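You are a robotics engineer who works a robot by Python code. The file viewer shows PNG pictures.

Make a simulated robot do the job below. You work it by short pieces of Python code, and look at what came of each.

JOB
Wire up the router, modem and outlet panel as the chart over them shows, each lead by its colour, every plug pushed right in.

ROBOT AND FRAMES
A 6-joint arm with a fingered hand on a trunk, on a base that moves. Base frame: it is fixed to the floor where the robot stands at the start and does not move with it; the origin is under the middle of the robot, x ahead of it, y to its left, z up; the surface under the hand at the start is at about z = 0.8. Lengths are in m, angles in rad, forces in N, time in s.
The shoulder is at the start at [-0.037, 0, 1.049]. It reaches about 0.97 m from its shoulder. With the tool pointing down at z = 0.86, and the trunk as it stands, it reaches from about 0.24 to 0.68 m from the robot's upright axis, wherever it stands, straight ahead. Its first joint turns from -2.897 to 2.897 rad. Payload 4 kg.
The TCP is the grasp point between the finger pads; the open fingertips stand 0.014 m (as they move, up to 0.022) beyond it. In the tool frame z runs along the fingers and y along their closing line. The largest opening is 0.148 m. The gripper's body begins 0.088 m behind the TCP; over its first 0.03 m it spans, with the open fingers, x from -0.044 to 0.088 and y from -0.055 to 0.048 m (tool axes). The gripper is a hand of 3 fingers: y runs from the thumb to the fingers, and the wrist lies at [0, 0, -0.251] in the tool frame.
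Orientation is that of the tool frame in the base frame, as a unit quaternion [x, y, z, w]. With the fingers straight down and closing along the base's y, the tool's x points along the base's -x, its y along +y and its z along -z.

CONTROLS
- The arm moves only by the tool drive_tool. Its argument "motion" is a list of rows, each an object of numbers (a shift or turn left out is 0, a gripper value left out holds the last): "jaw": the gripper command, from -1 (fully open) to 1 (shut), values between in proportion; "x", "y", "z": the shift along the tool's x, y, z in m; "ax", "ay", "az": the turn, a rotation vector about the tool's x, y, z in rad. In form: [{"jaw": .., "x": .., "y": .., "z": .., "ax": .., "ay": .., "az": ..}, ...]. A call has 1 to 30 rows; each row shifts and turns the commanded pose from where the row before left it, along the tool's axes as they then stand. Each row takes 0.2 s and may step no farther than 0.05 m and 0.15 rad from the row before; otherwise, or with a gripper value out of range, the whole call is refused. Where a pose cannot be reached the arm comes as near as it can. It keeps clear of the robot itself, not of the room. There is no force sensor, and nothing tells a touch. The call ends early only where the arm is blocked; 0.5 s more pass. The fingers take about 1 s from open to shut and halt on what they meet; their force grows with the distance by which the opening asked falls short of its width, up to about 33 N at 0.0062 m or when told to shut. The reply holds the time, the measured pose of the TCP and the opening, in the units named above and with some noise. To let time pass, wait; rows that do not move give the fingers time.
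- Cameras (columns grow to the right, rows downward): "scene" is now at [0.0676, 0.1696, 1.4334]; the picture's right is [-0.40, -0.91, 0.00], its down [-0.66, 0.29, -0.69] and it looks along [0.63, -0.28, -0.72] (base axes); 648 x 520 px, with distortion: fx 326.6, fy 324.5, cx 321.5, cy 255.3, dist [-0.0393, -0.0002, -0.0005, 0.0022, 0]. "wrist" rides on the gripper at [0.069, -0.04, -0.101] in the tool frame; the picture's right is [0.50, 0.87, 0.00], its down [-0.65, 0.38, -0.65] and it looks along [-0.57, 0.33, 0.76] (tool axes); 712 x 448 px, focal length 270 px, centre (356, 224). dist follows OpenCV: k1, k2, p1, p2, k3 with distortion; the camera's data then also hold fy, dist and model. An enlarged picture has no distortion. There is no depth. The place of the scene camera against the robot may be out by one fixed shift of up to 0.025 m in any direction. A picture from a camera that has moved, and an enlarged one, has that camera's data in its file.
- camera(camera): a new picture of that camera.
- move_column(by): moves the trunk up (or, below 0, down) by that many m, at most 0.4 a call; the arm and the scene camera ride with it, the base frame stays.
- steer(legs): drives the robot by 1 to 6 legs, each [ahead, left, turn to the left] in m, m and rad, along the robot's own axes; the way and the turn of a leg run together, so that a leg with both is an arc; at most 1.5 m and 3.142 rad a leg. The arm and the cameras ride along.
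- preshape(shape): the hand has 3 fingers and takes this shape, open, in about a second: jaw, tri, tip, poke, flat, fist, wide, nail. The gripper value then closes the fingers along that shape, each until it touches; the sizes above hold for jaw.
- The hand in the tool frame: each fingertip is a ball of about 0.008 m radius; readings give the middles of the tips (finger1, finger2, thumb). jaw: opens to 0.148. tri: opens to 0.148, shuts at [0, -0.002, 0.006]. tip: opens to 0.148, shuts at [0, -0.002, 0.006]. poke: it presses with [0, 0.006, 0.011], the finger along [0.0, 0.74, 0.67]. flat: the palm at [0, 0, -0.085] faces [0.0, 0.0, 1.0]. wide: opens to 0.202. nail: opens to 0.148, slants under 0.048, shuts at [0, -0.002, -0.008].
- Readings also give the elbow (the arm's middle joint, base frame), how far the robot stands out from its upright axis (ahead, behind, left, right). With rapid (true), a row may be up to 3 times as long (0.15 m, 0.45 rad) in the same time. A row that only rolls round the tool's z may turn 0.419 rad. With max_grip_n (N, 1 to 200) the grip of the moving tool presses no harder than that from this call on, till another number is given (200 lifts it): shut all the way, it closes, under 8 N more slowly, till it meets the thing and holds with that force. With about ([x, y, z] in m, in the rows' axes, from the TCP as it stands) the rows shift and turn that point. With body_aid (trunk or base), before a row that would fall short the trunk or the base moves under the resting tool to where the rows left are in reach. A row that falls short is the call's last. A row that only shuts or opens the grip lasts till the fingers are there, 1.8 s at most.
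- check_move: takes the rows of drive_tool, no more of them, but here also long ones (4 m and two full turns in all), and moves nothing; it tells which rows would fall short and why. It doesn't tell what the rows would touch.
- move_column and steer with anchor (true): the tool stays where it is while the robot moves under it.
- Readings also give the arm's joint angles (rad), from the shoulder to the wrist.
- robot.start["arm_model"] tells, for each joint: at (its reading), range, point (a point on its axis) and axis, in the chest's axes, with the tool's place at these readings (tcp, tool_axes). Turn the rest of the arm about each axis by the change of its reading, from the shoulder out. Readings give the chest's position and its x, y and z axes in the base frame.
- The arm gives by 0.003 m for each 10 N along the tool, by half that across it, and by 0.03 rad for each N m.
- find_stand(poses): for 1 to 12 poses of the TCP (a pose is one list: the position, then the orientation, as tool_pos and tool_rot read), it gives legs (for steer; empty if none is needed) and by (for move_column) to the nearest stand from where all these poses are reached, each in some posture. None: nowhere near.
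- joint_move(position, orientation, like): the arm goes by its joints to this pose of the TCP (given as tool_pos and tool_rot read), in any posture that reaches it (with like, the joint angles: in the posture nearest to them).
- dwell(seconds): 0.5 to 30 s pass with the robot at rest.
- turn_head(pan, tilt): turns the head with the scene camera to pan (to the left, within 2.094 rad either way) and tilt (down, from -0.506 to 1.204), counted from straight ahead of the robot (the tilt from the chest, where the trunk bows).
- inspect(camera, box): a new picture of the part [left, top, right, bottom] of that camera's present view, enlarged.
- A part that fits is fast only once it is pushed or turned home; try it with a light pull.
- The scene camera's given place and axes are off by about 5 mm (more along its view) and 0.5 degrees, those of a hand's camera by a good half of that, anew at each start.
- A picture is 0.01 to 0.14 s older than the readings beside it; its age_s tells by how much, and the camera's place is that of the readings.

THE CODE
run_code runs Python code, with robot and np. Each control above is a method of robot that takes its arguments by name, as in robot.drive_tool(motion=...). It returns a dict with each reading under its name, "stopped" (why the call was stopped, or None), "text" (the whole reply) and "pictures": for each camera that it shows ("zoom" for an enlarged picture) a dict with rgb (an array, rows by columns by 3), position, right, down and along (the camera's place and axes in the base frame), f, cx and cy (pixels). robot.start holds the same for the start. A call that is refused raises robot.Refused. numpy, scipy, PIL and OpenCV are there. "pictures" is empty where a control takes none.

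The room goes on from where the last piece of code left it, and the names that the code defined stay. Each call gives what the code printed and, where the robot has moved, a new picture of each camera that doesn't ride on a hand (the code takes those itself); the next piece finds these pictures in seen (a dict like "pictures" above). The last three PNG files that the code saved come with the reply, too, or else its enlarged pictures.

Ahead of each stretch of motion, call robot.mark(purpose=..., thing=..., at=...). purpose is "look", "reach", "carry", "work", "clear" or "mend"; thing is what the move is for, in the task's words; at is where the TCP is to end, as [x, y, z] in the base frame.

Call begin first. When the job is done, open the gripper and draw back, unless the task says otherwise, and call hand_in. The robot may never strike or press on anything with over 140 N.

Request:
begin()

```text
The code runs in /workdir/runs/start0.
time: 0.0
tool_pos: [0.3959, -0.0047, 1.2438]
tool_rot: [0.0, 1.0, -0.001, 0.0]
finger_gap: 0.1479
shape: jaw
fingertips: [[0.0713, 0.0409, 0.0064], [-0.0711, 0.0409, 0.0059], [-0.0001, -0.0817, 0.0059]]
joint angles: [0.016, -0.026, 0.0, 1.29, 0.003, 1.696, -1.587]
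elbow: [0.0583, -0.0015, 1.4142]
trunk travel left (down, up): [-0.2, 0.117]
robot x, y, heading: [0.0014, -0.0001, -0.002]
stands out: [0.478, 0.309, 0.358, 0.26]
chest position: [-0.0667, 0.0004, 1.0544]
chest axes: [[0.9839, 0.0, -0.1789], [0.0, 1.0, 0.0], [0.1789, 0.0, 0.9839]]
head pan, tilt: [-0.415, 0.808]
at 0 s; pictures: scene
```

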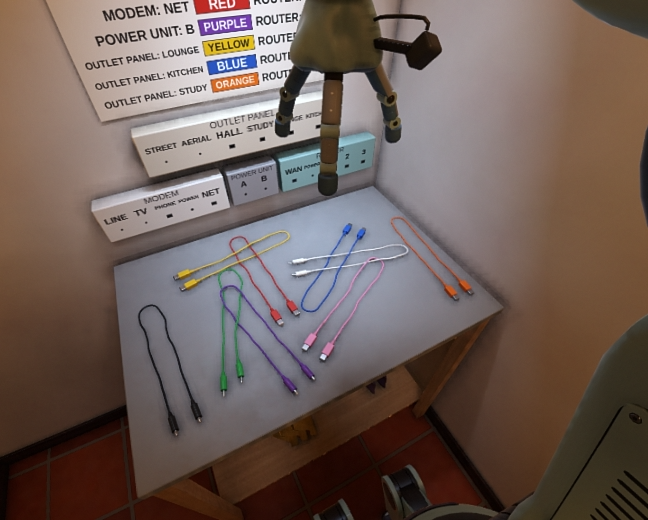

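```python
import json
print({k:v for k,v in robot.start.items() if k not in('pictures','text')})
p=robot.start['pictures']['scene']
print({k:v for k,v in p.items() if k!='rgb'})
from PIL import Image
def save(a,n): Image.fromarray(np.asarray(a).astype(np.uint8)).save(n)
r=robot.inspect(camera='scene',box=[40,0,360,130]); save(r['pictures']['zoom']['rgb'],'a.png'); print(r['text']); print({k:v for k,v in r['pictures']['zoom'].items() if k!='rgb'}, r['pictures']['zoom']['rgb'].shape)
r=robot.inspect(camera='scene',box=[80,80,390,260]); save(r['pictures']['zoom']['rgb'],'b.png')
r=robot.camera(camera='wrist'); save(r['pictures']['wrist']['rgb'],'c.png');print({k:v for k,v in r['pictures']['wrist'].items() if k!='rgb'})
```

```text
{'stopped': None, 'time': 0.0, 'tool_pos': [0.3959, -0.0047, 1.2438], 'tool_rot': [0.0, 1.0, -0.001, 0.0], 'finger_gap': 0.1479, 'shape': 'jaw', 'fingertips': [[0.0713, 0.0409, 0.0064], [-0.0711, 0.0409, 0.0059], [-0.0001, -0.0817, 0.0059]], 'joint angles': [0.016, -0.026, 0.0, 1.29, 0.003, 1.696, -1.587], 'elbow': [0.0583, -0.0015, 1.4142], 'trunk travel left (down, up)': [-0.2, 0.117], 'robot x, y, heading': [0.0014, -0.0001, -0.002], 'stands out': [0.478, 0.309, 0.358, 0.26], 'chest position': [-0.0667, 0.0004, 1.0544], 'chest axes': [[0.9839, 0.0, -0.1789], [0.0, 1.0, 0.0], [0.1789, 0.0, 0.9839]], 'head pan, tilt': [-0.415, 0.808], 'arm_model': {'at': [0.01536, -0.02653, 0.0, 1.2905, 0.00262, 1.69733, -1.58563], 'range': [[-2.86234, 2.86234], [-1.46608, 2.05949], [0.0, 0.0], [0.03491, 2.56563], [-2.86234, 2.86234], [-2.00713, 2.00713], [-3.00197, 3.00197]], 'point': [[0.03, 0.0, -0.1675], [0.03, 0.0, 0.0], [0.027, 0.0, 0.1123], [0.0581, -0.0004, 0.3753], [0.152, -0.0019, 0.4449], [0.376, -0.0053, 0.5159], [0.3885, -0.0053, 0.4471]], 'axis': [[0.0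, 0.0, -1.0], [0.0154, 0.9999, 0.0], [0.0, 0.0, 0.0], [0.0154, 0.9999, 0.0], [0.9532, -0.0147, 0.3021], [0.0146, 0.9999, 0.0026], [0.1795, -0.0001, -0.9838]], 'slides': [False, False, False, False, False, False, False], 'tcp': [0.421, -0.0053, 0.2693], 'tool_axes': [[-0.9838, -0.0001, -0.1795], [0.0, 1.0, -0.0001], [0.1795, -0.0001, -0.9838]]}}
{'position': array([0.0676, 0.1696, 1.4334]), 'right': array([-0.404 , -0.9147,  0.    ]), 'down': array([-0.6616,  0.2922, -0.6906]), 'along': array([ 0.6317, -0.279 , -0.7232]), 'f': 326.6, 'cx': 321.5, 'cy': 255.3, 'fy': 324.5, 'dist': array([-0.0393, -0.0002, -0.0005,  0.0022,  0.    ]), 'model': 'radial', 'age_s': 0.043}
1.90 times; it has an f, cx and cy of its own
{'position': array([0.0676, 0.1696, 1.4334]), 'right': array([-0.404 , -0.9147,  0.    ]), 'down': array([-0.6616,  0.2922, -0.6906]), 'along': array([ 0.6317, -0.279 , -0.7232]), 'f': 620.1, 'cx': 573.9, 'cy': 556.6, 'age_s': 0.043} (520, 648, 3)
{'position': array([ 0.3279, -0.0449,  1.3446]), 'right': array([-5.003e-01,  8.659e-01,  5.000e-04]), 'down': array([0.6561, 0.3786, 0.6529]), 'along': array([ 0.5651,  0.327 , -0.7574]), 'f': 269.6, 'cx': 356.0, 'cy': 224.0, 'age_s': 0.021}
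at 0 s; pictures: a.png, b.png, c.png
```

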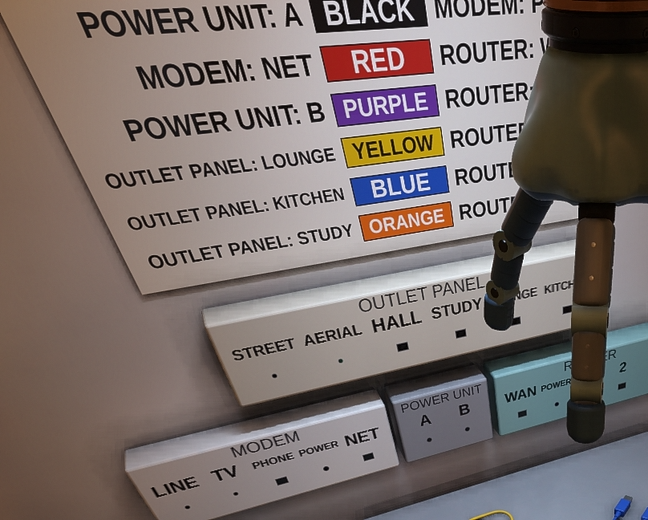

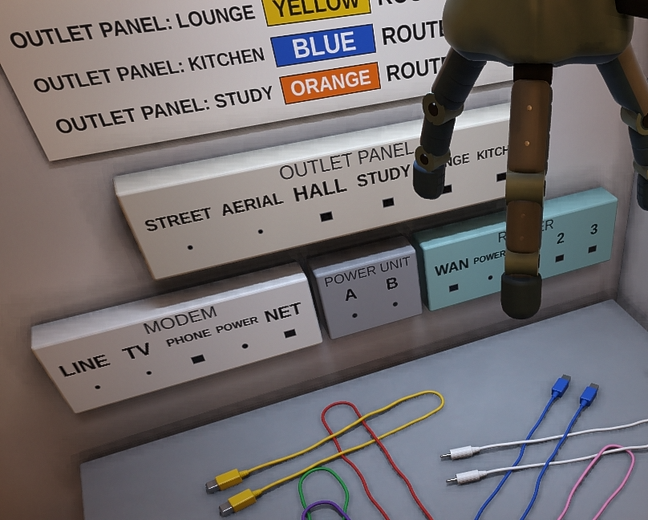

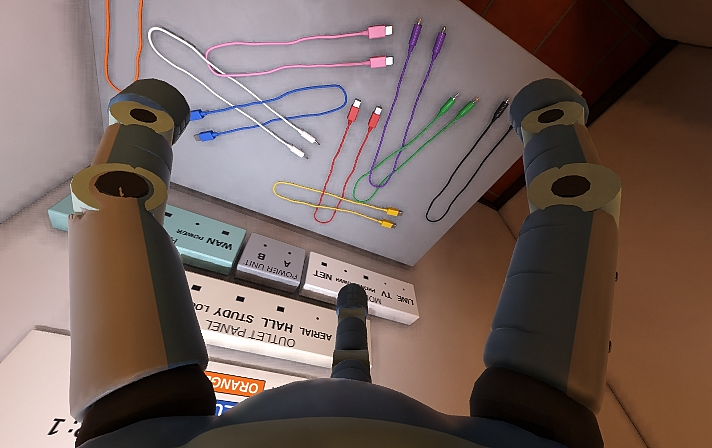

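```python
robot.mark(purpose='look',thing='chart',at=[0.396,-0.005,1.244])
r=robot.turn_head(pan=-0.3,tilt=0.3); print(r['text'])
print(r['pictures'].keys())
r=robot.camera(camera='scene'); save(r['pictures']['scene']['rgb'],'a.png')
```

```text
time: 1.3
tool_pos: [0.3959, -0.0048, 1.2438]
tool_rot: [0.0, 1.0, -0.001, 0.0]
finger_gap: 0.1479
shape: jaw
fingertips: [[0.0713, 0.0409, 0.0064], [-0.0711, 0.0409, 0.0059], [-0.0001, -0.0817, 0.0059]]
joint angles: [0.016, -0.026, 0.0, 1.29, 0.003, 1.696, -1.587]
elbow: [0.0583, -0.0015, 1.4142]
trunk travel left (down, up): [-0.2, 0.117]
robot x, y, heading: [0.0014, -0.0001, -0.002]
stands out: [0.478, 0.309, 0.359, 0.26]
chest position: [-0.0667, 0.0004, 1.0544]
chest axes: [[0.9839, 0.0, -0.1789], [0.0, 1.0, 0.0], [0.1789, 0.0, 0.9839]]
head pan, tilt: [-0.302, 0.302]
dict_keys([])
at 1 s; pictures: scene, a.png
```

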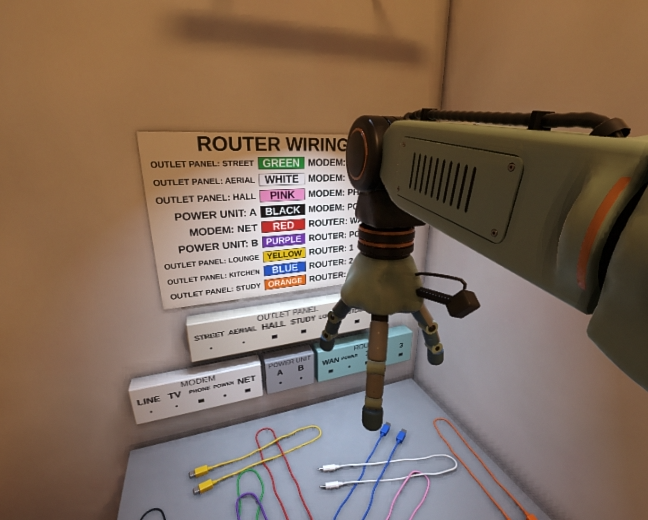

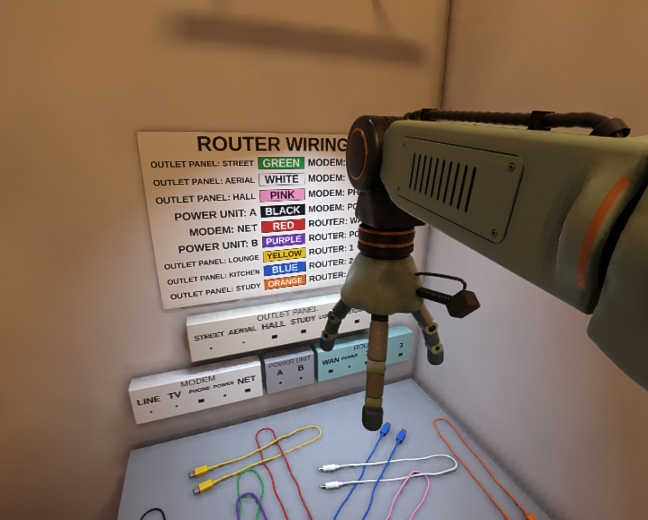

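```python
P_up=r['pictures']['scene']
r=robot.inspect(camera='scene',box=[140,125,380,315]); save(r['pictures']['zoom']['rgb'],'a.png')
r=robot.inspect(camera='wrist',box=[0,180,440,448]); save(r['pictures']['zoom']['rgb'][::-1,::-1],'b.png')
r=robot.inspect(camera='wrist',box=[80,0,540,250]); save(r['pictures']['zoom']['rgb'][::-1,::-1],'c.png')
print({k:v for k,v in P_up.items() if k!='rgb'})
```

```text
{'position': array([0.0914, 0.1742, 1.4905]), 'right': array([-0.2966, -0.955 ,  0.    ]), 'down': array([-0.2835,  0.0881, -0.9549]), 'along': array([ 0.9119, -0.2832, -0.2969]), 'f': 326.6, 'cx': 321.5, 'cy': 255.3, 'fy': 324.5, 'dist': array([-0.0393, -0.0002, -0.0005,  0.0022,  0.    ]), 'model': 'radial', 'age_s': 0.019}
at 1 s; pictures: a.png, b.png, c.png
```

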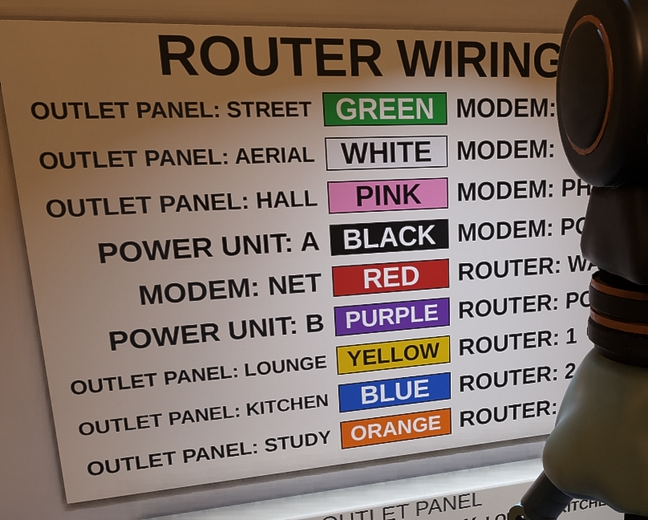

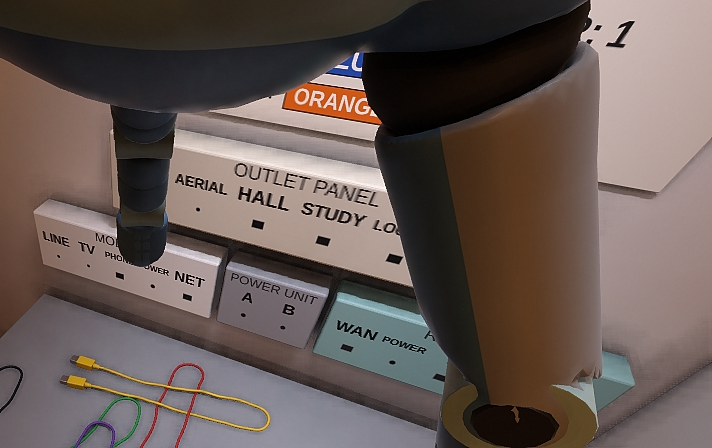

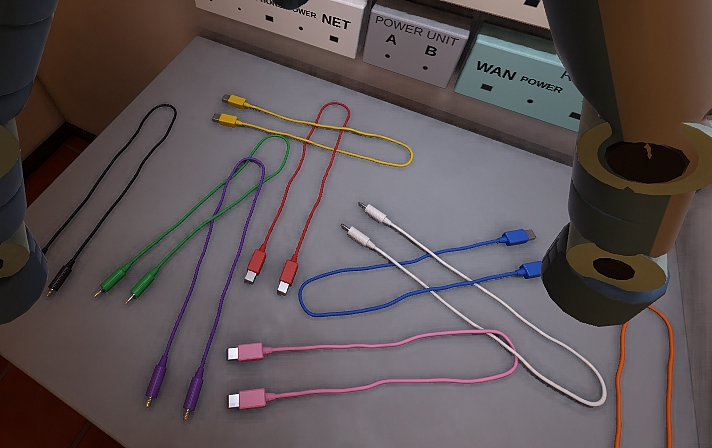

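```python
import cv2, pickle, time
from scipy.spatial.transform import Rotation as Rot
np.set_printoptions(precision=4,suppress=True,linewidth=160)
PICS={}
def zoom(cam,box,name=None):
    r=robot.inspect(camera=cam,box=[int(round(b)) for b in box]); p=dict(r['pictures']['zoom'])
    p['cam']=cam
    if name: PICS[name]=p
    return p
def zc(cam,u,v,k,name=None):
    W,H=(712,448) if cam=='wrist' else (648,520)
    w,h=W/k,H/k
    l=min(max(u-w/2,0),W-w); t=min(max(v-h/2,0),H-h)
    return zoom(cam,[l,t,l+w,t+h],name)
a=zc('wrist',430,60,4,'w_a'); save(a['rgb'],'a.png')
b=zc('wrist',365,90,4,'w_b'); save(b['rgb'],'b.png')
c=zc('wrist',290,260,4,'w_c'); save(c['rgb'],'c.png')
for p in (a,b,c): print({k:v for k,v in p.items() if k!='rgb'})
print(r.keys())
```

```text
{'position': array([ 0.3279, -0.0449,  1.3446]), 'right': array([-0.5003,  0.8659,  0.0005]), 'down': array([0.656 , 0.3787, 0.6529]), 'along': array([ 0.5651,  0.327 , -0.7574]), 'f': 1078.6, 'cx': 60.0, 'cy': 880.0, 'age_s': 0.03, 'cam': 'wrist'}
{'position': array([ 0.3279, -0.0449,  1.3446]), 'right': array([-0.5003,  0.8659,  0.0005]), 'down': array([0.656 , 0.3787, 0.6529]), 'along': array([ 0.5651,  0.327 , -0.7574]), 'f': 1078.6, 'cx': 320.0, 'cy': 760.0, 'age_s': 0.03, 'cam': 'wrist'}
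{'position': array([ 0.3279, -0.0449,  1.3446]), 'right': array([-0.5003,  0.8659,  0.0005]), 'down': array([0.656 , 0.3787, 0.6529]), 'along': array([ 0.5651,  0.327 , -0.7574]), 'f': 1078.6, 'cx': 620.0, 'cy': 80.0, 'age_s': 0.03, 'cam': 'wrist'}
dict_keys(['stopped', 'text', '1.55 times; it has an f, cx and cy of its own', 'pictures'])
at 1 s; pictures: a.png, b.png, c.png
```

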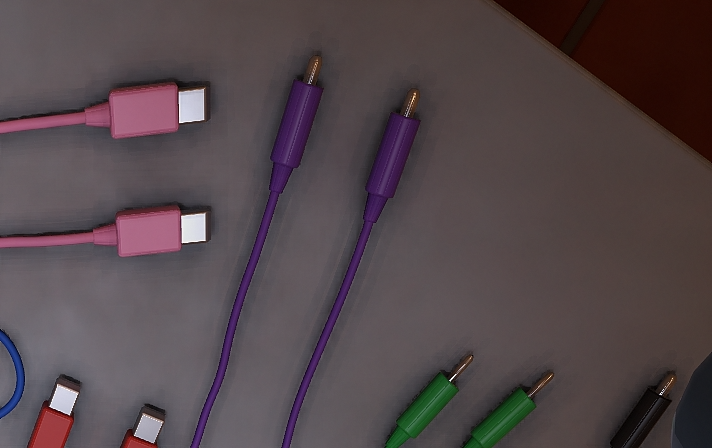

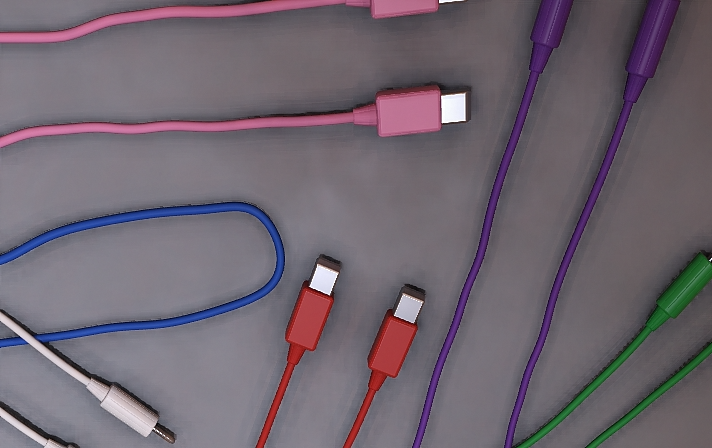

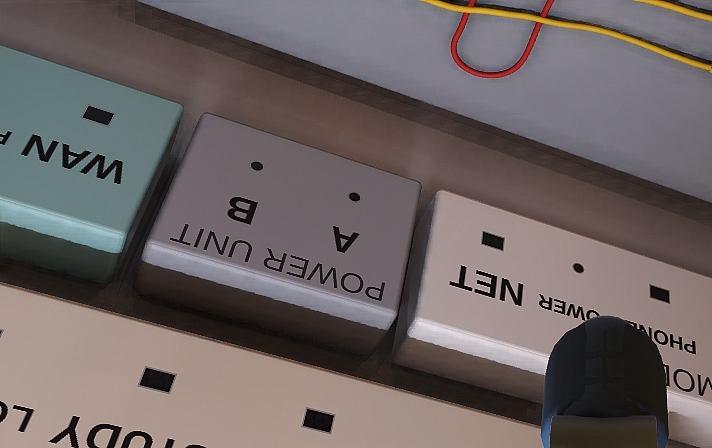

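```python
a=zc('scene',190,385,4,'s1_a'); save(a['rgb'],'a.png')
b=zc('scene',270,350,4,'s1_b'); save(b['rgb'],'b.png')
c=zc('scene',355,350,4,'s1_c'); save(c['rgb'],'c.png')
zc('wrist',360,290,4,'w_d');zc('wrist',230,290,4,'w_e');zc('wrist',120,220,4,'w_f')
```

```text
at 1 s; pictures: a.png, b.png, c.png
```

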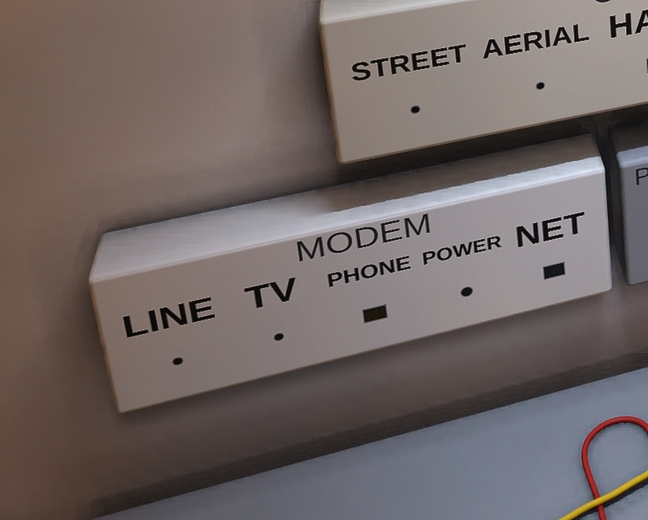

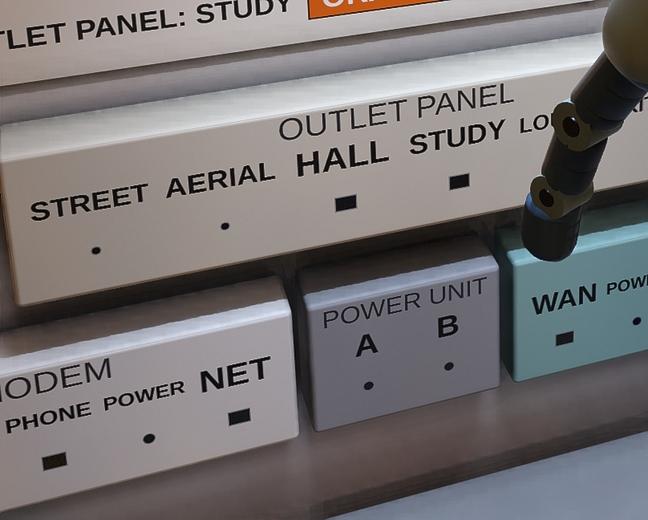

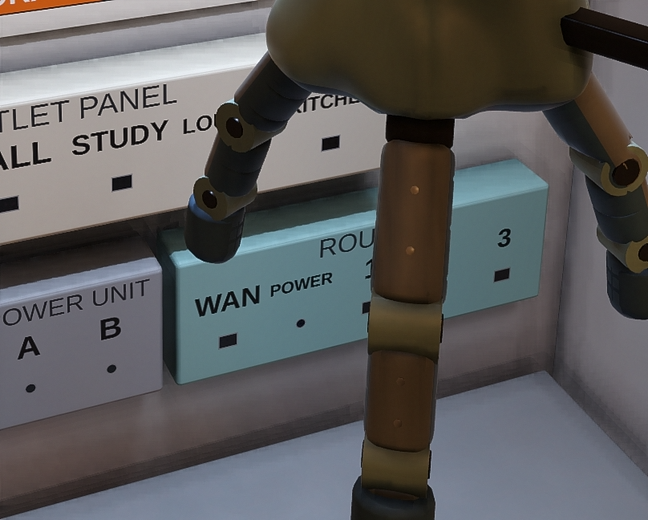

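```python
save(PICS['w_d']['rgb'],'a.png');save(PICS['w_e']['rgb'],'b.png');save(PICS['w_f']['rgb'],'c.png')
```

```text
at 1 s; pictures: a.png, b.png, c.png
```

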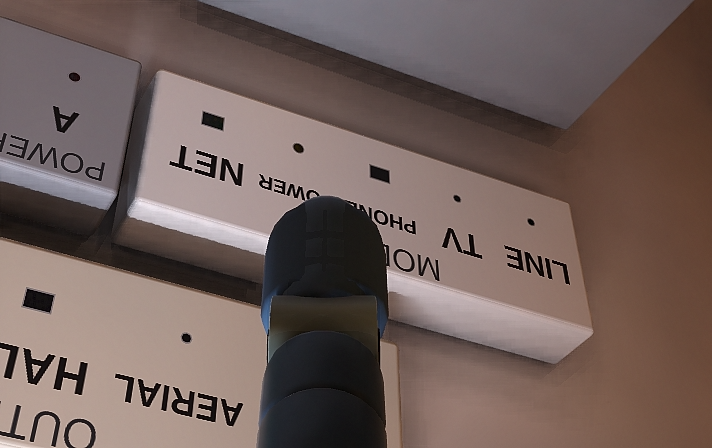

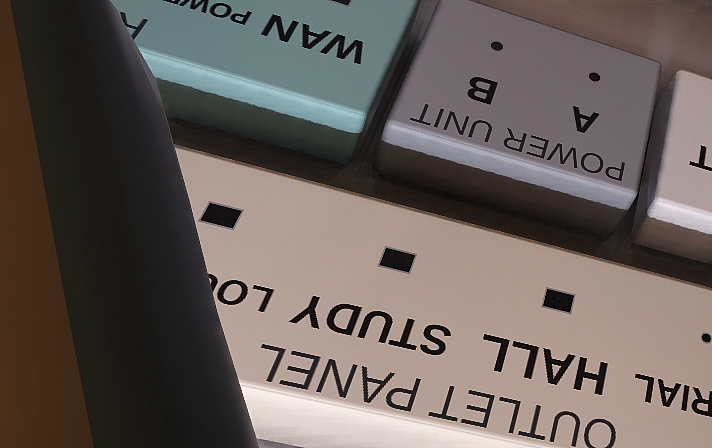

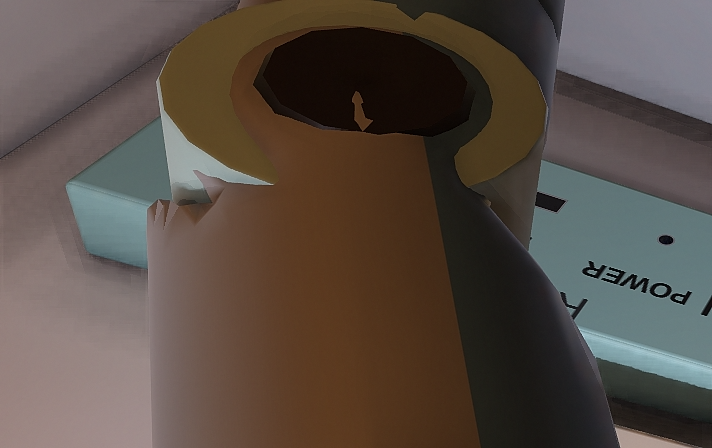

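```python
def ray(p,u,v):
    if 'dist' in p and p.get('dist') is not None:
        K=np.array([[p['f'],0,p['cx']],[0,p.get('fy',p['f']),p['cy']],[0,0,1]])
        x,y=cv2.undistortPoints(np.array([[[u,v]]],float),K,np.array(p['dist'],float))[0,0]
    else: x=(u-p['cx'])/p['f']; y=(v-p['cy'])/p['f']
    d=p['along']+x*p['right']+y*p['down']; return np.array(p['position']),d/np.linalg.norm(d)
def tri(rays):
    A=np.zeros((3,3));b=np.zeros(3)
    for o,d in rays:
        M=np.eye(3)-np.outer(d,d);A+=M;b+=M@o
    X=np.linalg.solve(A,b); return X,[np.linalg.norm(np.cross(X-o,d)) for o,d in rays]
def blob(p,u,v,r=16):
    g=cv2.cvtColor(np.ascontiguousarray(p['rgb']).astype(np.uint8),cv2.COLOR_RGB2GRAY).astype(float)
    u0,v0=int(round(u)),int(round(v)); x0,y0=max(u0-r,0),max(v0-r,0)
    s=g[y0:v0+r+1,x0:u0+r+1]
    bg=np.median(np.r_[s[0],s[-1],s[:,0],s[:,-1]]); 
    lo=np.median(g[v0-1:v0+2,u0-1:u0+2])
    m=(s<(bg+lo)/2).astype(np.uint8); n,l=cv2.connectedComponents(m); k=l[v0-y0,u0-x0]
    mm=cv2.dilate((l==k).astype(np.uint8),np.ones((3,3)))>0
    w=np.clip((bg-s)/(bg-lo)*1.4-0.2,0,1)*mm; yy,xx=np.mgrid[:s.shape[0],:s.shape[1]]
    return (w*xx).sum()/w.sum()+x0,(w*yy).sum()/w.sum()+y0,w.sum()
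OBS={} # name -> list of (pic,u,v)
def add(n,pic,u,v,r=22,auto=True):
    if auto: u,v,a=blob(PICS[pic],u,v,r)
    OBS.setdefault(n,[]).append((pic,u,v))
for n,u,v in [('LINE',178,361),('TV',279,337),('PHONE',375,313),('MPOW',466,292),('NET',554,270),('STREET',415,109),('AERIAL',540,86)]: add(n,'s1_a',u,v,18)
for n,u,v in [('HALL',346,203),('STUDY',459,181),('A',368,385),('B',449,366),('WAN',565,338)]: add(n,'s1_b',u,v,16)
for n,u,v in [('RPOW',300,323),('R3',502,275),('KITCHEN',331,143)]: add(n,'s1_c',u,v,15)
for n,u,v in [('A',74,77),('NET',213,120),('MPOW',298,148),('PHONE',379,173),('TV',457,198),('LINE',531,222),('AERIAL',186,338)]: add(n,'w_d',u,v,18)
for n,u,v in [('B',497,46),('HALL',558,300),('STUDY',398,259),('LOUNGE',221,215)]: add(n,'w_e',u,v,26)
add('WAN','w_c',98,115); add('RPOW','w_f',666,240,15)
for n,o in OBS.items():
    if len(o)>1: print(n,*tri([ray(PICS[p],u,v) for p,u,v in o]))
robot.mark(purpose='look',thing='leads on the table',at=[0.396,-0.005,1.244])
r=robot.turn_head(pan=-0.4,tilt=0.78)
```

```text
LINE [0.8042 0.3826 0.8989] [np.float64(0.0021826366286429393), np.float64(0.00218263662864255)]
TV [0.8101 0.3252 0.8967] [np.float64(0.002185528189560549), np.float64(0.002185528189560673)]
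PHONE [0.8162 0.2674 0.8944] [np.float64(0.002189357979571666), np.float64(0.0021893579795719204)]
MPOW [0.8226 0.2091 0.8918] [np.float64(0.0022098429214993088), np.float64(0.0022098429214994363)]
NET [0.8298 0.1503 0.8886] [np.float64(0.0022486638972949538), np.float64(0.002248663897294893)]
AERIAL [0.8303 0.1498 1.0382] [np.float64(0.0003701456327037016), np.float64(0.00037014563270367277)]
HALL [0.8419 0.0701 1.034 ] [np.float64(0.0001806105850484776), np.float64(0.000180610585048495)]
STUDY [ 0.8557 -0.0117  1.0285] [np.float64(5.021517710832379e-06), np.float64(5.021517710926857e-06)]
A [0.8416 0.0597 0.8829] [np.float64(0.0023185938874785168), np.float64(0.0023185938874786703)]
B [ 0.8507 -0.0011  0.8783] [np.float64(0.002416134813317747), np.float64(0.0024161348133176696)]
WAN [ 0.8666 -0.096   0.8694] [np.float64(0.002649847629788123), np.float64(0.0026498476297879634)]
RPOW [ 0.879  -0.1607  0.862 ] [np.float64(0.0028619465535248663), np.float64(0.00286194655352485)]
at 3 s; pictures: scene
```

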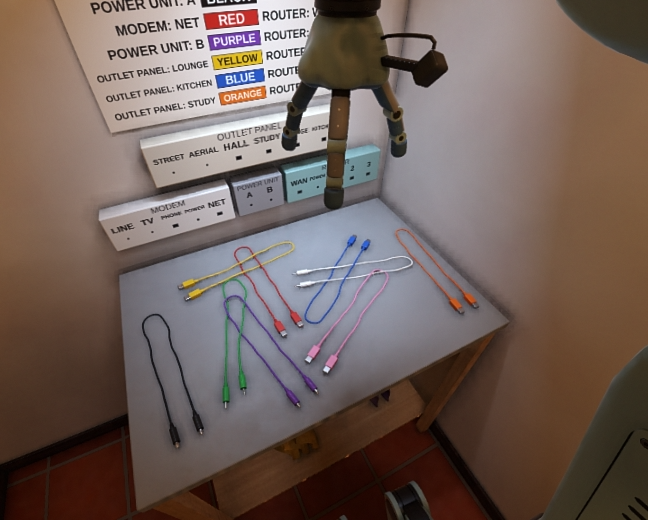

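```python
a=zc('scene',235,400,4,'s2_a'); save(a['rgb'],'a.png')
b=zc('scene',325,315,4,'s2_b'); save(b['rgb'],'b.png')
c=zc('scene',345,170,4,'s2_c'); save(c['rgb'],'c.png')
zc('scene',170,215,4,'s2_d');zc('scene',240,170,4,'s2_e');zc('scene',420,270,4,'s2_f');zc('scene',230,285,4,'s2_g')
R0=r
print(r['text'])
```

```text
time: 2.7
tool_pos: [0.3959, -0.0048, 1.2438]
tool_rot: [0.0, 1.0, -0.001, 0.0]
finger_gap: 0.1479
shape: jaw
fingertips: [[0.0713, 0.0409, 0.0064], [-0.0711, 0.0409, 0.0059], [-0.0001, -0.0817, 0.0059]]
joint angles: [0.016, -0.026, 0.0, 1.29, 0.003, 1.696, -1.587]
elbow: [0.0583, -0.0015, 1.4142]
trunk travel left (down, up): [-0.2, 0.117]
robot x, y, heading: [0.0014, -0.0001, -0.002]
stands out: [0.478, 0.309, 0.358, 0.26]
chest position: [-0.0667, 0.0004, 1.0544]
chest axes: [[0.9839, 0.0, -0.1789], [0.0, 1.0, 0.0], [0.1789, 0.0, 0.9839]]
head pan, tilt: [-0.4, 0.778]
at 3 s; pictures: a.png, b.png, c.png
```

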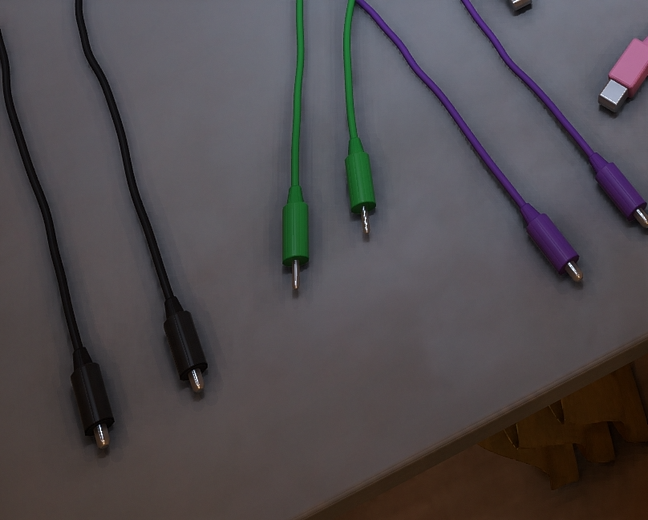

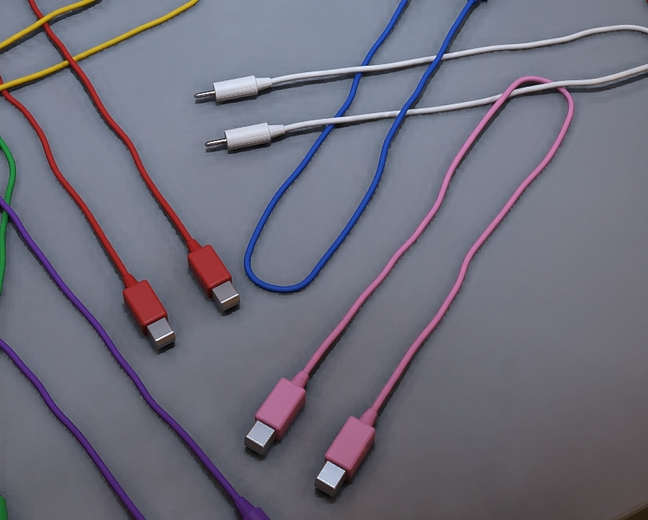

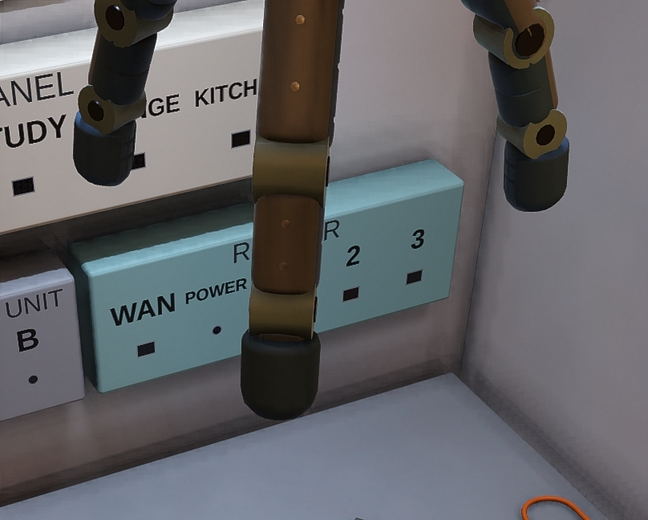

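```python
save(PICS['s2_d']['rgb'],'a.png');save(PICS['s2_f']['rgb'],'b.png');save(PICS['s2_g']['rgb'],'c.png')
```

```text
at 3 s; pictures: a.png, b.png, c.png
```

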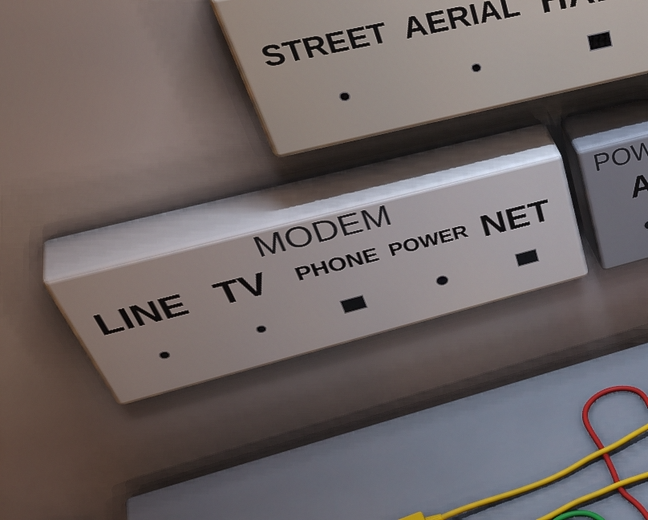

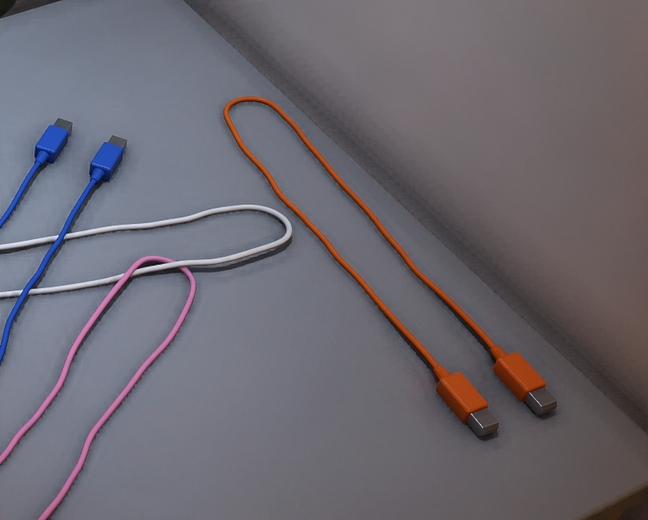

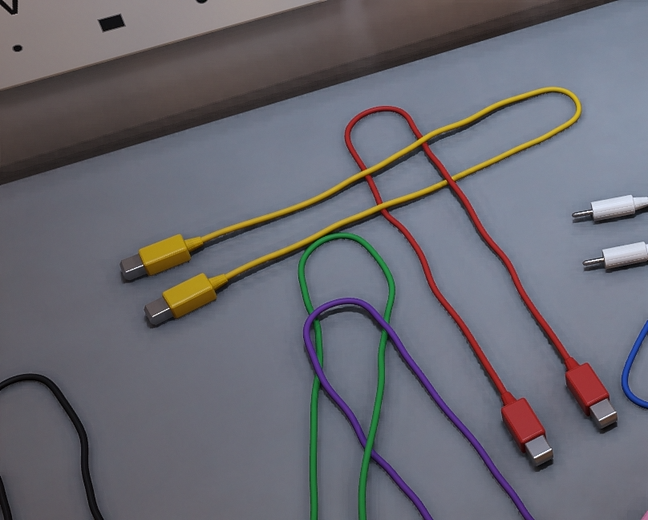

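```python
for n,u,v in [('LINE',165,355),('TV',261,329),('PHONE',354,304),('MPOW',442,280),('NET',527,258),('STREET',345,96),('AERIAL',476,68),('HALL',599,41)]: add(n,'s2_d',u,v,19)
for n,u,v in [('STUDY',23,186),('B',33,379),('WAN',146,349),('RPOW',217,330),('R2',351,293),('R3',414,277),('KITCHEN',240,139)]: add(n,'s2_c',u,v,15)
# plug tips (manual)
for n,l in {'pu1':[('w_a',413,89),('s2_a',581,281)],'gr1':[('w_a',553,372),('s2_a',296,293)],'gr2':[('w_a',472,355),('s2_a',367,239)],'bk2':[('w_a',673,372),('s2_a',200,392)],
 'pk1':[('w_a',194,104),('s2_b',331,476)],'pk2':[('w_a',195,227),('s2_b',260,434)],'rd1':[('w_b',323,280),('s2_b',225,291)],'rd2':[('w_b',408,308),('s2_b',158,329)],'wh1':[('w_b',175,440),('s2_b',206,144)]}.items():
    for pic,u,v in l: add(n,pic,u,v,auto=False)
TIPOBS=[('s2_c',280,385,np.array([0.3959-0.0713,-0.0048+0.0409,1.2438-0.0064])),('s2_c',104,160,np.array([0.3959+0.0711,-0.0048+0.0409,1.2438-0.0059])),('s2_c',535,185,np.array([0.3959,-0.0048-0.0817,1.2438-0.0059])),
 ('s1_c',214,236,np.array([0.3959+0.0711,-0.0048+0.0409,1.2438-0.0059]))]
from scipy.optimize import least_squares
CAL={'scene':np.zeros(9),'wrist':np.zeros(6)}
def campose(p,cal=None):
    cal=cal or CAL
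    R=np.array([p['right'],p['down'],p['along']]).T; 
    U,_,Vt=np.linalg.svd(R); R=U@Vt
    o=np.array(p['position'],float); c=cal[p['cam']]
    o=o+R@c[:3]
    if p['cam']=='scene': o=o+c[6:9]
    return o,R@Rot.from_rotvec(c[3:6]).as_matrix()
def proj(p,X,cal=None):
    o,R=campose(p,cal); q=(np.asarray(X)-o)@R
    x=q[...,0]/q[...,2]; y=q[...,1]/q[...,2]
    if p.get('dist') is not None:
        k1,k2,p1,p2,k3=p['dist']; r2=x*x+y*y; f=1+k1*r2+k2*r2*r2
        x,y=x*f+2*p1*x*y+p2*(r2+2*x*x),y*f+p1*(r2+2*y*y)+2*p2*x*y
    return np.stack([p['cx']+p['f']*x,p['cy']+p.get('fy',p['f'])*y],-1)
def cray(p,u,v,cal=None):
    o,R=campose(p,cal)
    if p.get('dist') is not None:
        K=np.array([[p['f'],0,p['cx']],[0,p.get('fy',p['f']),p['cy']],[0,0,1]])
        x,y=cv2.undistortPoints(np.array([[[u,v]]],float),K,np.array(p['dist'],float))[0,0]
    else: x=(u-p['cx'])/p['f']; y=(v-p['cy'])/p['f']
    d=R@np.array([x,y,1]); return o,d/np.linalg.norm(d)
def onz(p,u,v,z):
    o,d=cray(p,u,v); return o+d*(z-o[2])/d[2]
LOW=['LINE','TV','PHONE','MPOW','NET','A','B','WAN','RPOW','R1','R2','R3']; UP=['STREET','AERIAL','HALL','STUDY','LOUNGE','KITCHEN']
def BA(verbose=True):
    global SOCK,PTS,WALL
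    socks=[n for n in LOW+UP if n in OBS]; free=[n for n in OBS if n not in LOW+UP]
    def unpack(x):
        cal={'scene':x[:9],'wrist':x[9:15]}; xl,xu,zl,zu,yaw,zt=x[15:21]
        P={}
        for i,n in enumerate(socks):
            y=x[21+i]; P[n]=np.array([(xl if n in LOW else xu)-np.tan(yaw)*y,y,zl if n in LOW else zu])
        k=21+len(socks)
        for i,n in enumerate(free): P[n]=x[k+3*i:k+3*i+3]
        return cal,P
    def res(x):
        cal,P=unpack(x); r=[]
        for n,o in OBS.items():
            for pic,u,v in o:
                r+=list((proj(PICS[pic],P[n],cal)-[u,v])/(0.7 if n in socks else 2.0))
        for pic,u,v,X in TIPOBS: r+=list((proj(PICS[pic],X,cal)-[u,v])/6)
        r+=list(x[:3]/0.004)+list(x[3:6]/0.006)+list(x[6:9]/0.014)+list(x[9:12]/0.002)+list(x[12:15]/0.004)
        for n in free:
            if n[:2] in('pu','gr','bk','wh'): r.append((P[n][2]-x[20]-0.0055)/0.001)
            elif n[:2] in ('pk','rd'): r.append((P[n][2]-x[20]-0.0105)/0.002)
        r.append((x[16]-x[15])/0.01)
        return np.array(r)
    x0=np.r_[CAL['scene'],CAL['wrist'],0.8,0.8,0.92,1.06,0,0.8,[0.1]*len(socks),np.concatenate([onz(PICS[OBS[n][0][0]],*OBS[n][0][1:],0.805) for n in free])]
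    s=least_squares(res,x0,x_scale=0.01,loss='soft_l1')
    cal,P=unpack(s.x); CAL.update({k:v.copy() for k,v in cal.items()}); PTS=P; SOCK={n:P[n] for n in socks}; WALL=s.x[15:21].copy()
    cov=np.linalg.inv(s.jac.T@s.jac); sd=np.sqrt(np.diag(cov))
    if verbose:
        print('cost',s.cost,len(s.fun)); print(CAL); print('xl,xu,zl,zu,yaw,zt',s.x[15:21],sd[15:21])
        for n in P: print(n,P[n],np.round([proj(PICS[pic],P[n])-[u,v] for pic,u,v in OBS[n]],1).tolist())
        for pic,u,v,X in TIPOBS: print(proj(PICS[pic],X)-[u,v])
BA()
```

```text
cost 5.680888589124107 155
{'scene': array([ 0.0015,  0.0019,  0.005 ,  0.0004,  0.0004, -0.0019, -0.0025, -0.0106,  0.0044]), 'wrist': array([ 0.0016,  0.0025,  0.0021, -0.0023,  0.0009,  0.0001])}
xl,xu,zl,zu,yaw,zt [0.7972 0.7982 0.9262 1.0648 0.0585 0.8016] [0.0088 0.0086 0.007  0.0047 0.0024 0.0087]
LINE [0.7762 0.3597 0.9262] [[-0.0, 0.1], [-0.3, -0.1], [-0.1, -0.0]]
TV [0.7794 0.3042 0.9262] [[0.0, 0.0], [-0.1, 0.0], [-0.1, -0.0]]
PHONE [0.7827 0.2487 0.9262] [[0.0, 0.0], [0.0, 0.0], [-0.0, 0.0]]
MPOW [0.7859 0.1932 0.9262] [[0.0, 0.0], [0.0, 0.0], [0.0, -0.0]]
NET [0.7892 0.1376 0.9262] [[0.1, -0.0], [0.1, 0.1], [0.1, 0.0]]
A [0.7941 0.0533 0.9262] [[0.1, -0.1], [0.1, 0.1]]
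B [ 0.7973 -0.0021  0.9262] [[0.1, -0.0], [0.1, -0.0], [0.0, -0.0]]
WAN [ 0.8023 -0.0864  0.9262] [[-0.0, 0.0], [0.0, -0.0], [0.0, 0.0]]
RPOW [ 0.8055 -0.1418  0.9262] [[-0.1, -0.0], [-0.1, -0.0], [0.0, 0.0]]
R2 [ 0.812  -0.2528  0.9262] [[0.0, 0.0]]
R3 [ 0.8153 -0.3084  0.9262] [[-0.1, -0.1], [0.1, 0.0]]
STREET [0.7858 0.2115 1.0648] [[0.0, -0.0], [-0.0, -0.0]]
AERIAL [0.7902 0.1371 1.0648] [[-0.0, 0.0], [-0.1, -0.0], [-0.0, -0.0]]
HALL [0.7946 0.0627 1.0648] [[0.0, -0.0], [0.1, -0.0], [0.1, 0.1]]
STUDY [ 0.7989 -0.0117  1.0648] [[-0.0, -0.0], [0.0, -0.0], [0.1, -0.0]]
LOUNGE [ 0.8033 -0.0861  1.0648] [[-0.0, 0.1]]
KITCHEN [ 0.8076 -0.1606  1.0648] [[-0.1, -0.0], [0.1, 0.0]]
pu1 [0.2959 0.1038 0.807 ] [[0.3, -0.1], [0.0, -0.5]]
gr1 [0.3444 0.2339 0.8071] [[-0.1, -0.5], [-0.5, -0.3]]
gr2 [0.3576 0.196  0.8068] [[0.7, -1.1], [-0.6, -2.0]]
bk2 [0.3168 0.2828 0.8073] [[-0.5, 0.9], [0.6, 1.2]]
pk1 [0.3442 0.0294 0.8122] [[-0.1, -0.0], [-0.1, 0.1]]
pk2 [0.3795 0.0543 0.8122] [[-0.1, 0.1], [0.1, 0.2]]
rd1 [0.469  0.0409 0.8121] [[0.0, 0.1], [0.1, 0.1]]
rd2 [0.4599 0.0831 0.8118] [[0.6, 0.9], [1.4, 0.2]]
wh1 [0.5787 0.0143 0.8073] [[-1.1, 0.3], [-0.6, 1.7]]
[-2.2028  0.971 ]
[ 0.5597 -1.5961]
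[-6.2933 -0.9567]
[-0.3778  0.5904]
at 3 s; pictures: none, as the robot has not moved
```

```python
def ortho(p,c,ex,ey,w,h,res):
    # image with columns along ex, rows along ey, centred on c
    nu,nv=int(w/res),int(h/res)
    uu,vv=np.meshgrid((np.arange(nu)-nu/2)*res,(np.arange(nv)-nv/2)*res)
    X=np.asarray(c)+uu[...,None]*np.asarray(ex)+vv[...,None]*np.asarray(ey)
    m=proj(p,X).astype(np.float32)
    return cv2.remap(np.ascontiguousarray(p['rgb']).astype(np.uint8),m[...,0],m[...,1],cv2.INTER_CUBIC)
def grid(im,res,step=0.01,col=(255,255,0),lab=True):
    im=im.copy(); h,w=im.shape[:2]; ov=im.copy()
    for k in range(-60,61):
        x=int(round(w/2+k*step/res)); y=int(round(h/2+k*step/res))
        if 0<=x<w:
            cv2.line(ov,(x,0),(x,h),col,1)
            if lab: cv2.putText(im,str(int(round(k*step*1000))),(x+2,10),0,0.35,(255,255,255),1);cv2.putText(ov,str(int(round(k*step*1000))),(x+2,10),0,0.35,(255,255,255),1)
        if 0<=y<h:
            cv2.line(ov,(0,y),(w,y),col,1)
            if lab: cv2.putText(im,str(int(round(k*step*1000))),(2,y-2),0,0.35,(255,255,255),1);cv2.putText(ov,str(int(round(k*step*1000))),(2,y-2),0,0.35,(255,255,255),1)
    return cv2.addWeighted(im,0.75,ov,0.25,0)
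def bright(im,g=0.6): return (255*(im/255.)**g).astype(np.uint8)
def look_at(cam,X,k=6,name=None):
    p=dict(robot.camera(camera=cam)['pictures'][cam]);p['cam']=cam
    u,v=proj(p,X); return zc(cam,u,v,k,name)
rows=[]
for c,yaw,z in [([0.315,0.108],np.pi+0.2,0.8075),([0.362,0.222],np.pi-0.55,0.807),([0.362,0.018],np.pi-0.85,0.8135),([0.48,0.082],np.pi+0.1,0.8135)]:
    X=np.r_[c,z]; ex=np.array([np.cos(yaw),np.sin(yaw),0]); ey=np.array([np.sin(yaw),-np.cos(yaw),0])
    rows.append(np.hstack([grid(bright(ortho(look_at(cam,X),X,ex,ey,0.08,0.04,0.00015)),0.00015,0.005) for cam in('wrist','scene')]))
save(np.vstack(rows),'a.png')
ps=dict(robot.camera(camera='scene')['pictures']['scene']);ps['cam']='scene'
save(grid(ortho(ps,[0.55,0.0,0.805],[0,-1,0],[-1,0,0],1.0,0.7,0.001),0.001,0.05),'b.png')
```

```text
at 3 s; pictures: a.png, b.png
```

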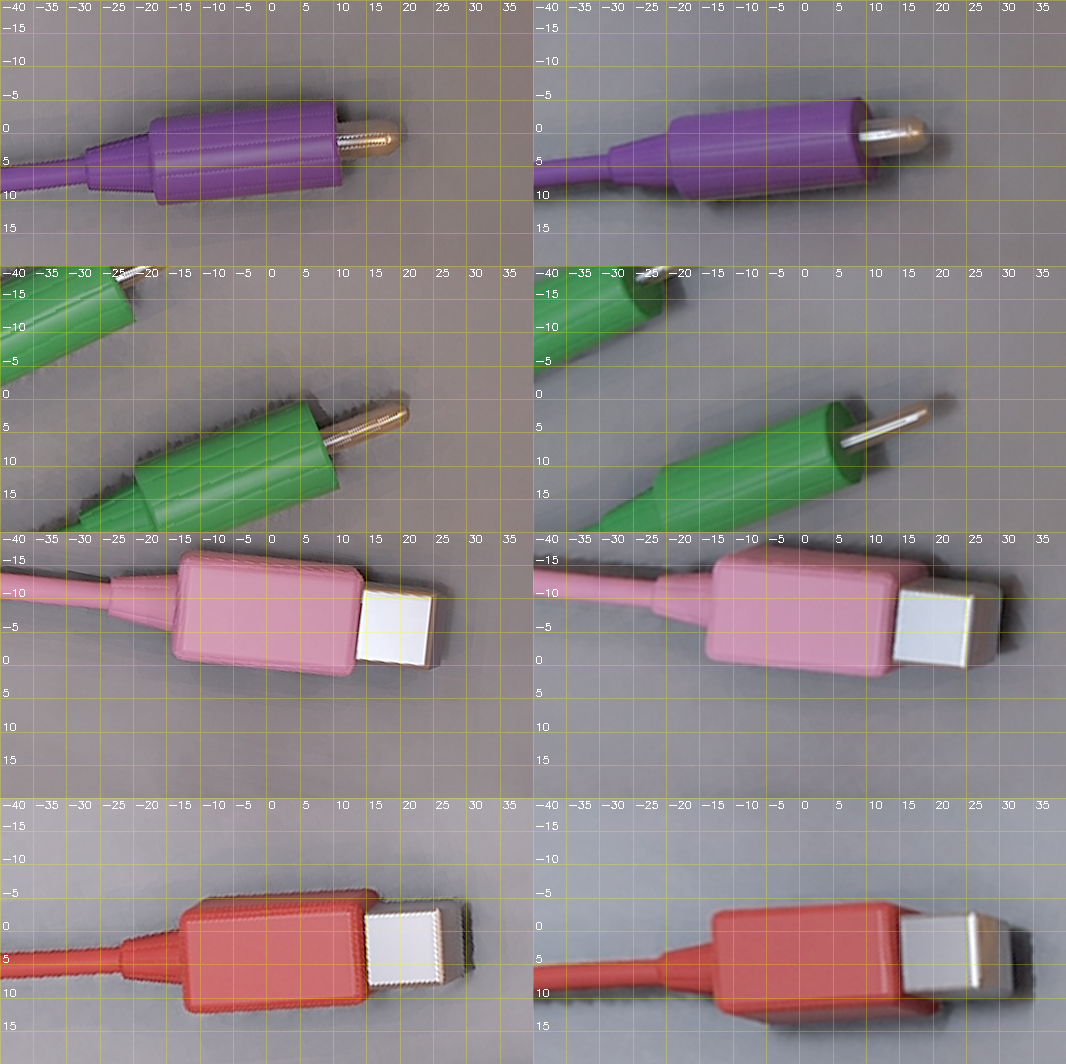

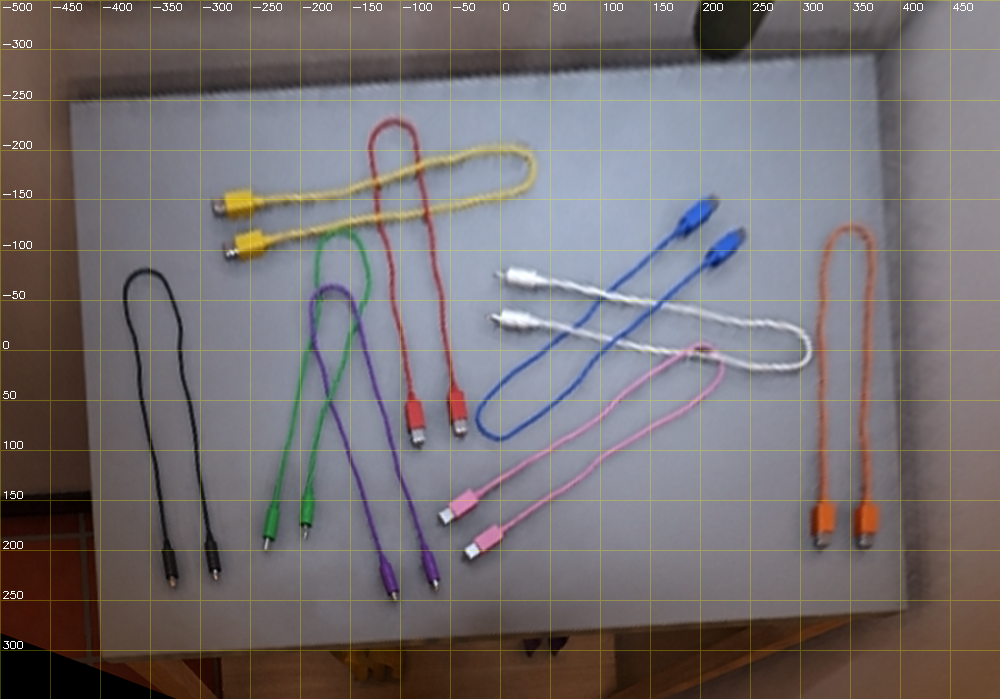

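```python
ims=[]
for c in [[0.71,0.1],[0.58,0.17],[0.58,-0.11],[0.55,-0.2]]:
    X=np.r_[c,0.805]
    ims.append(np.vstack([bright(ortho(look_at(cam,X),X,[0,-1,0],[-1,0,0],0.1 if c[0]<0.7 else 0.12,0.16 if c[1]>0 else 0.16,0.0003),0.7) for cam in('wrist','scene')]))
save(np.hstack(ims),'a.png')
r=robot.inspect(camera='scene',box=[130,330,520,520]); save(bright(r['pictures']['zoom']['rgb']),'b.png')
```

```text
at 3 s; pictures: a.png, b.png
```

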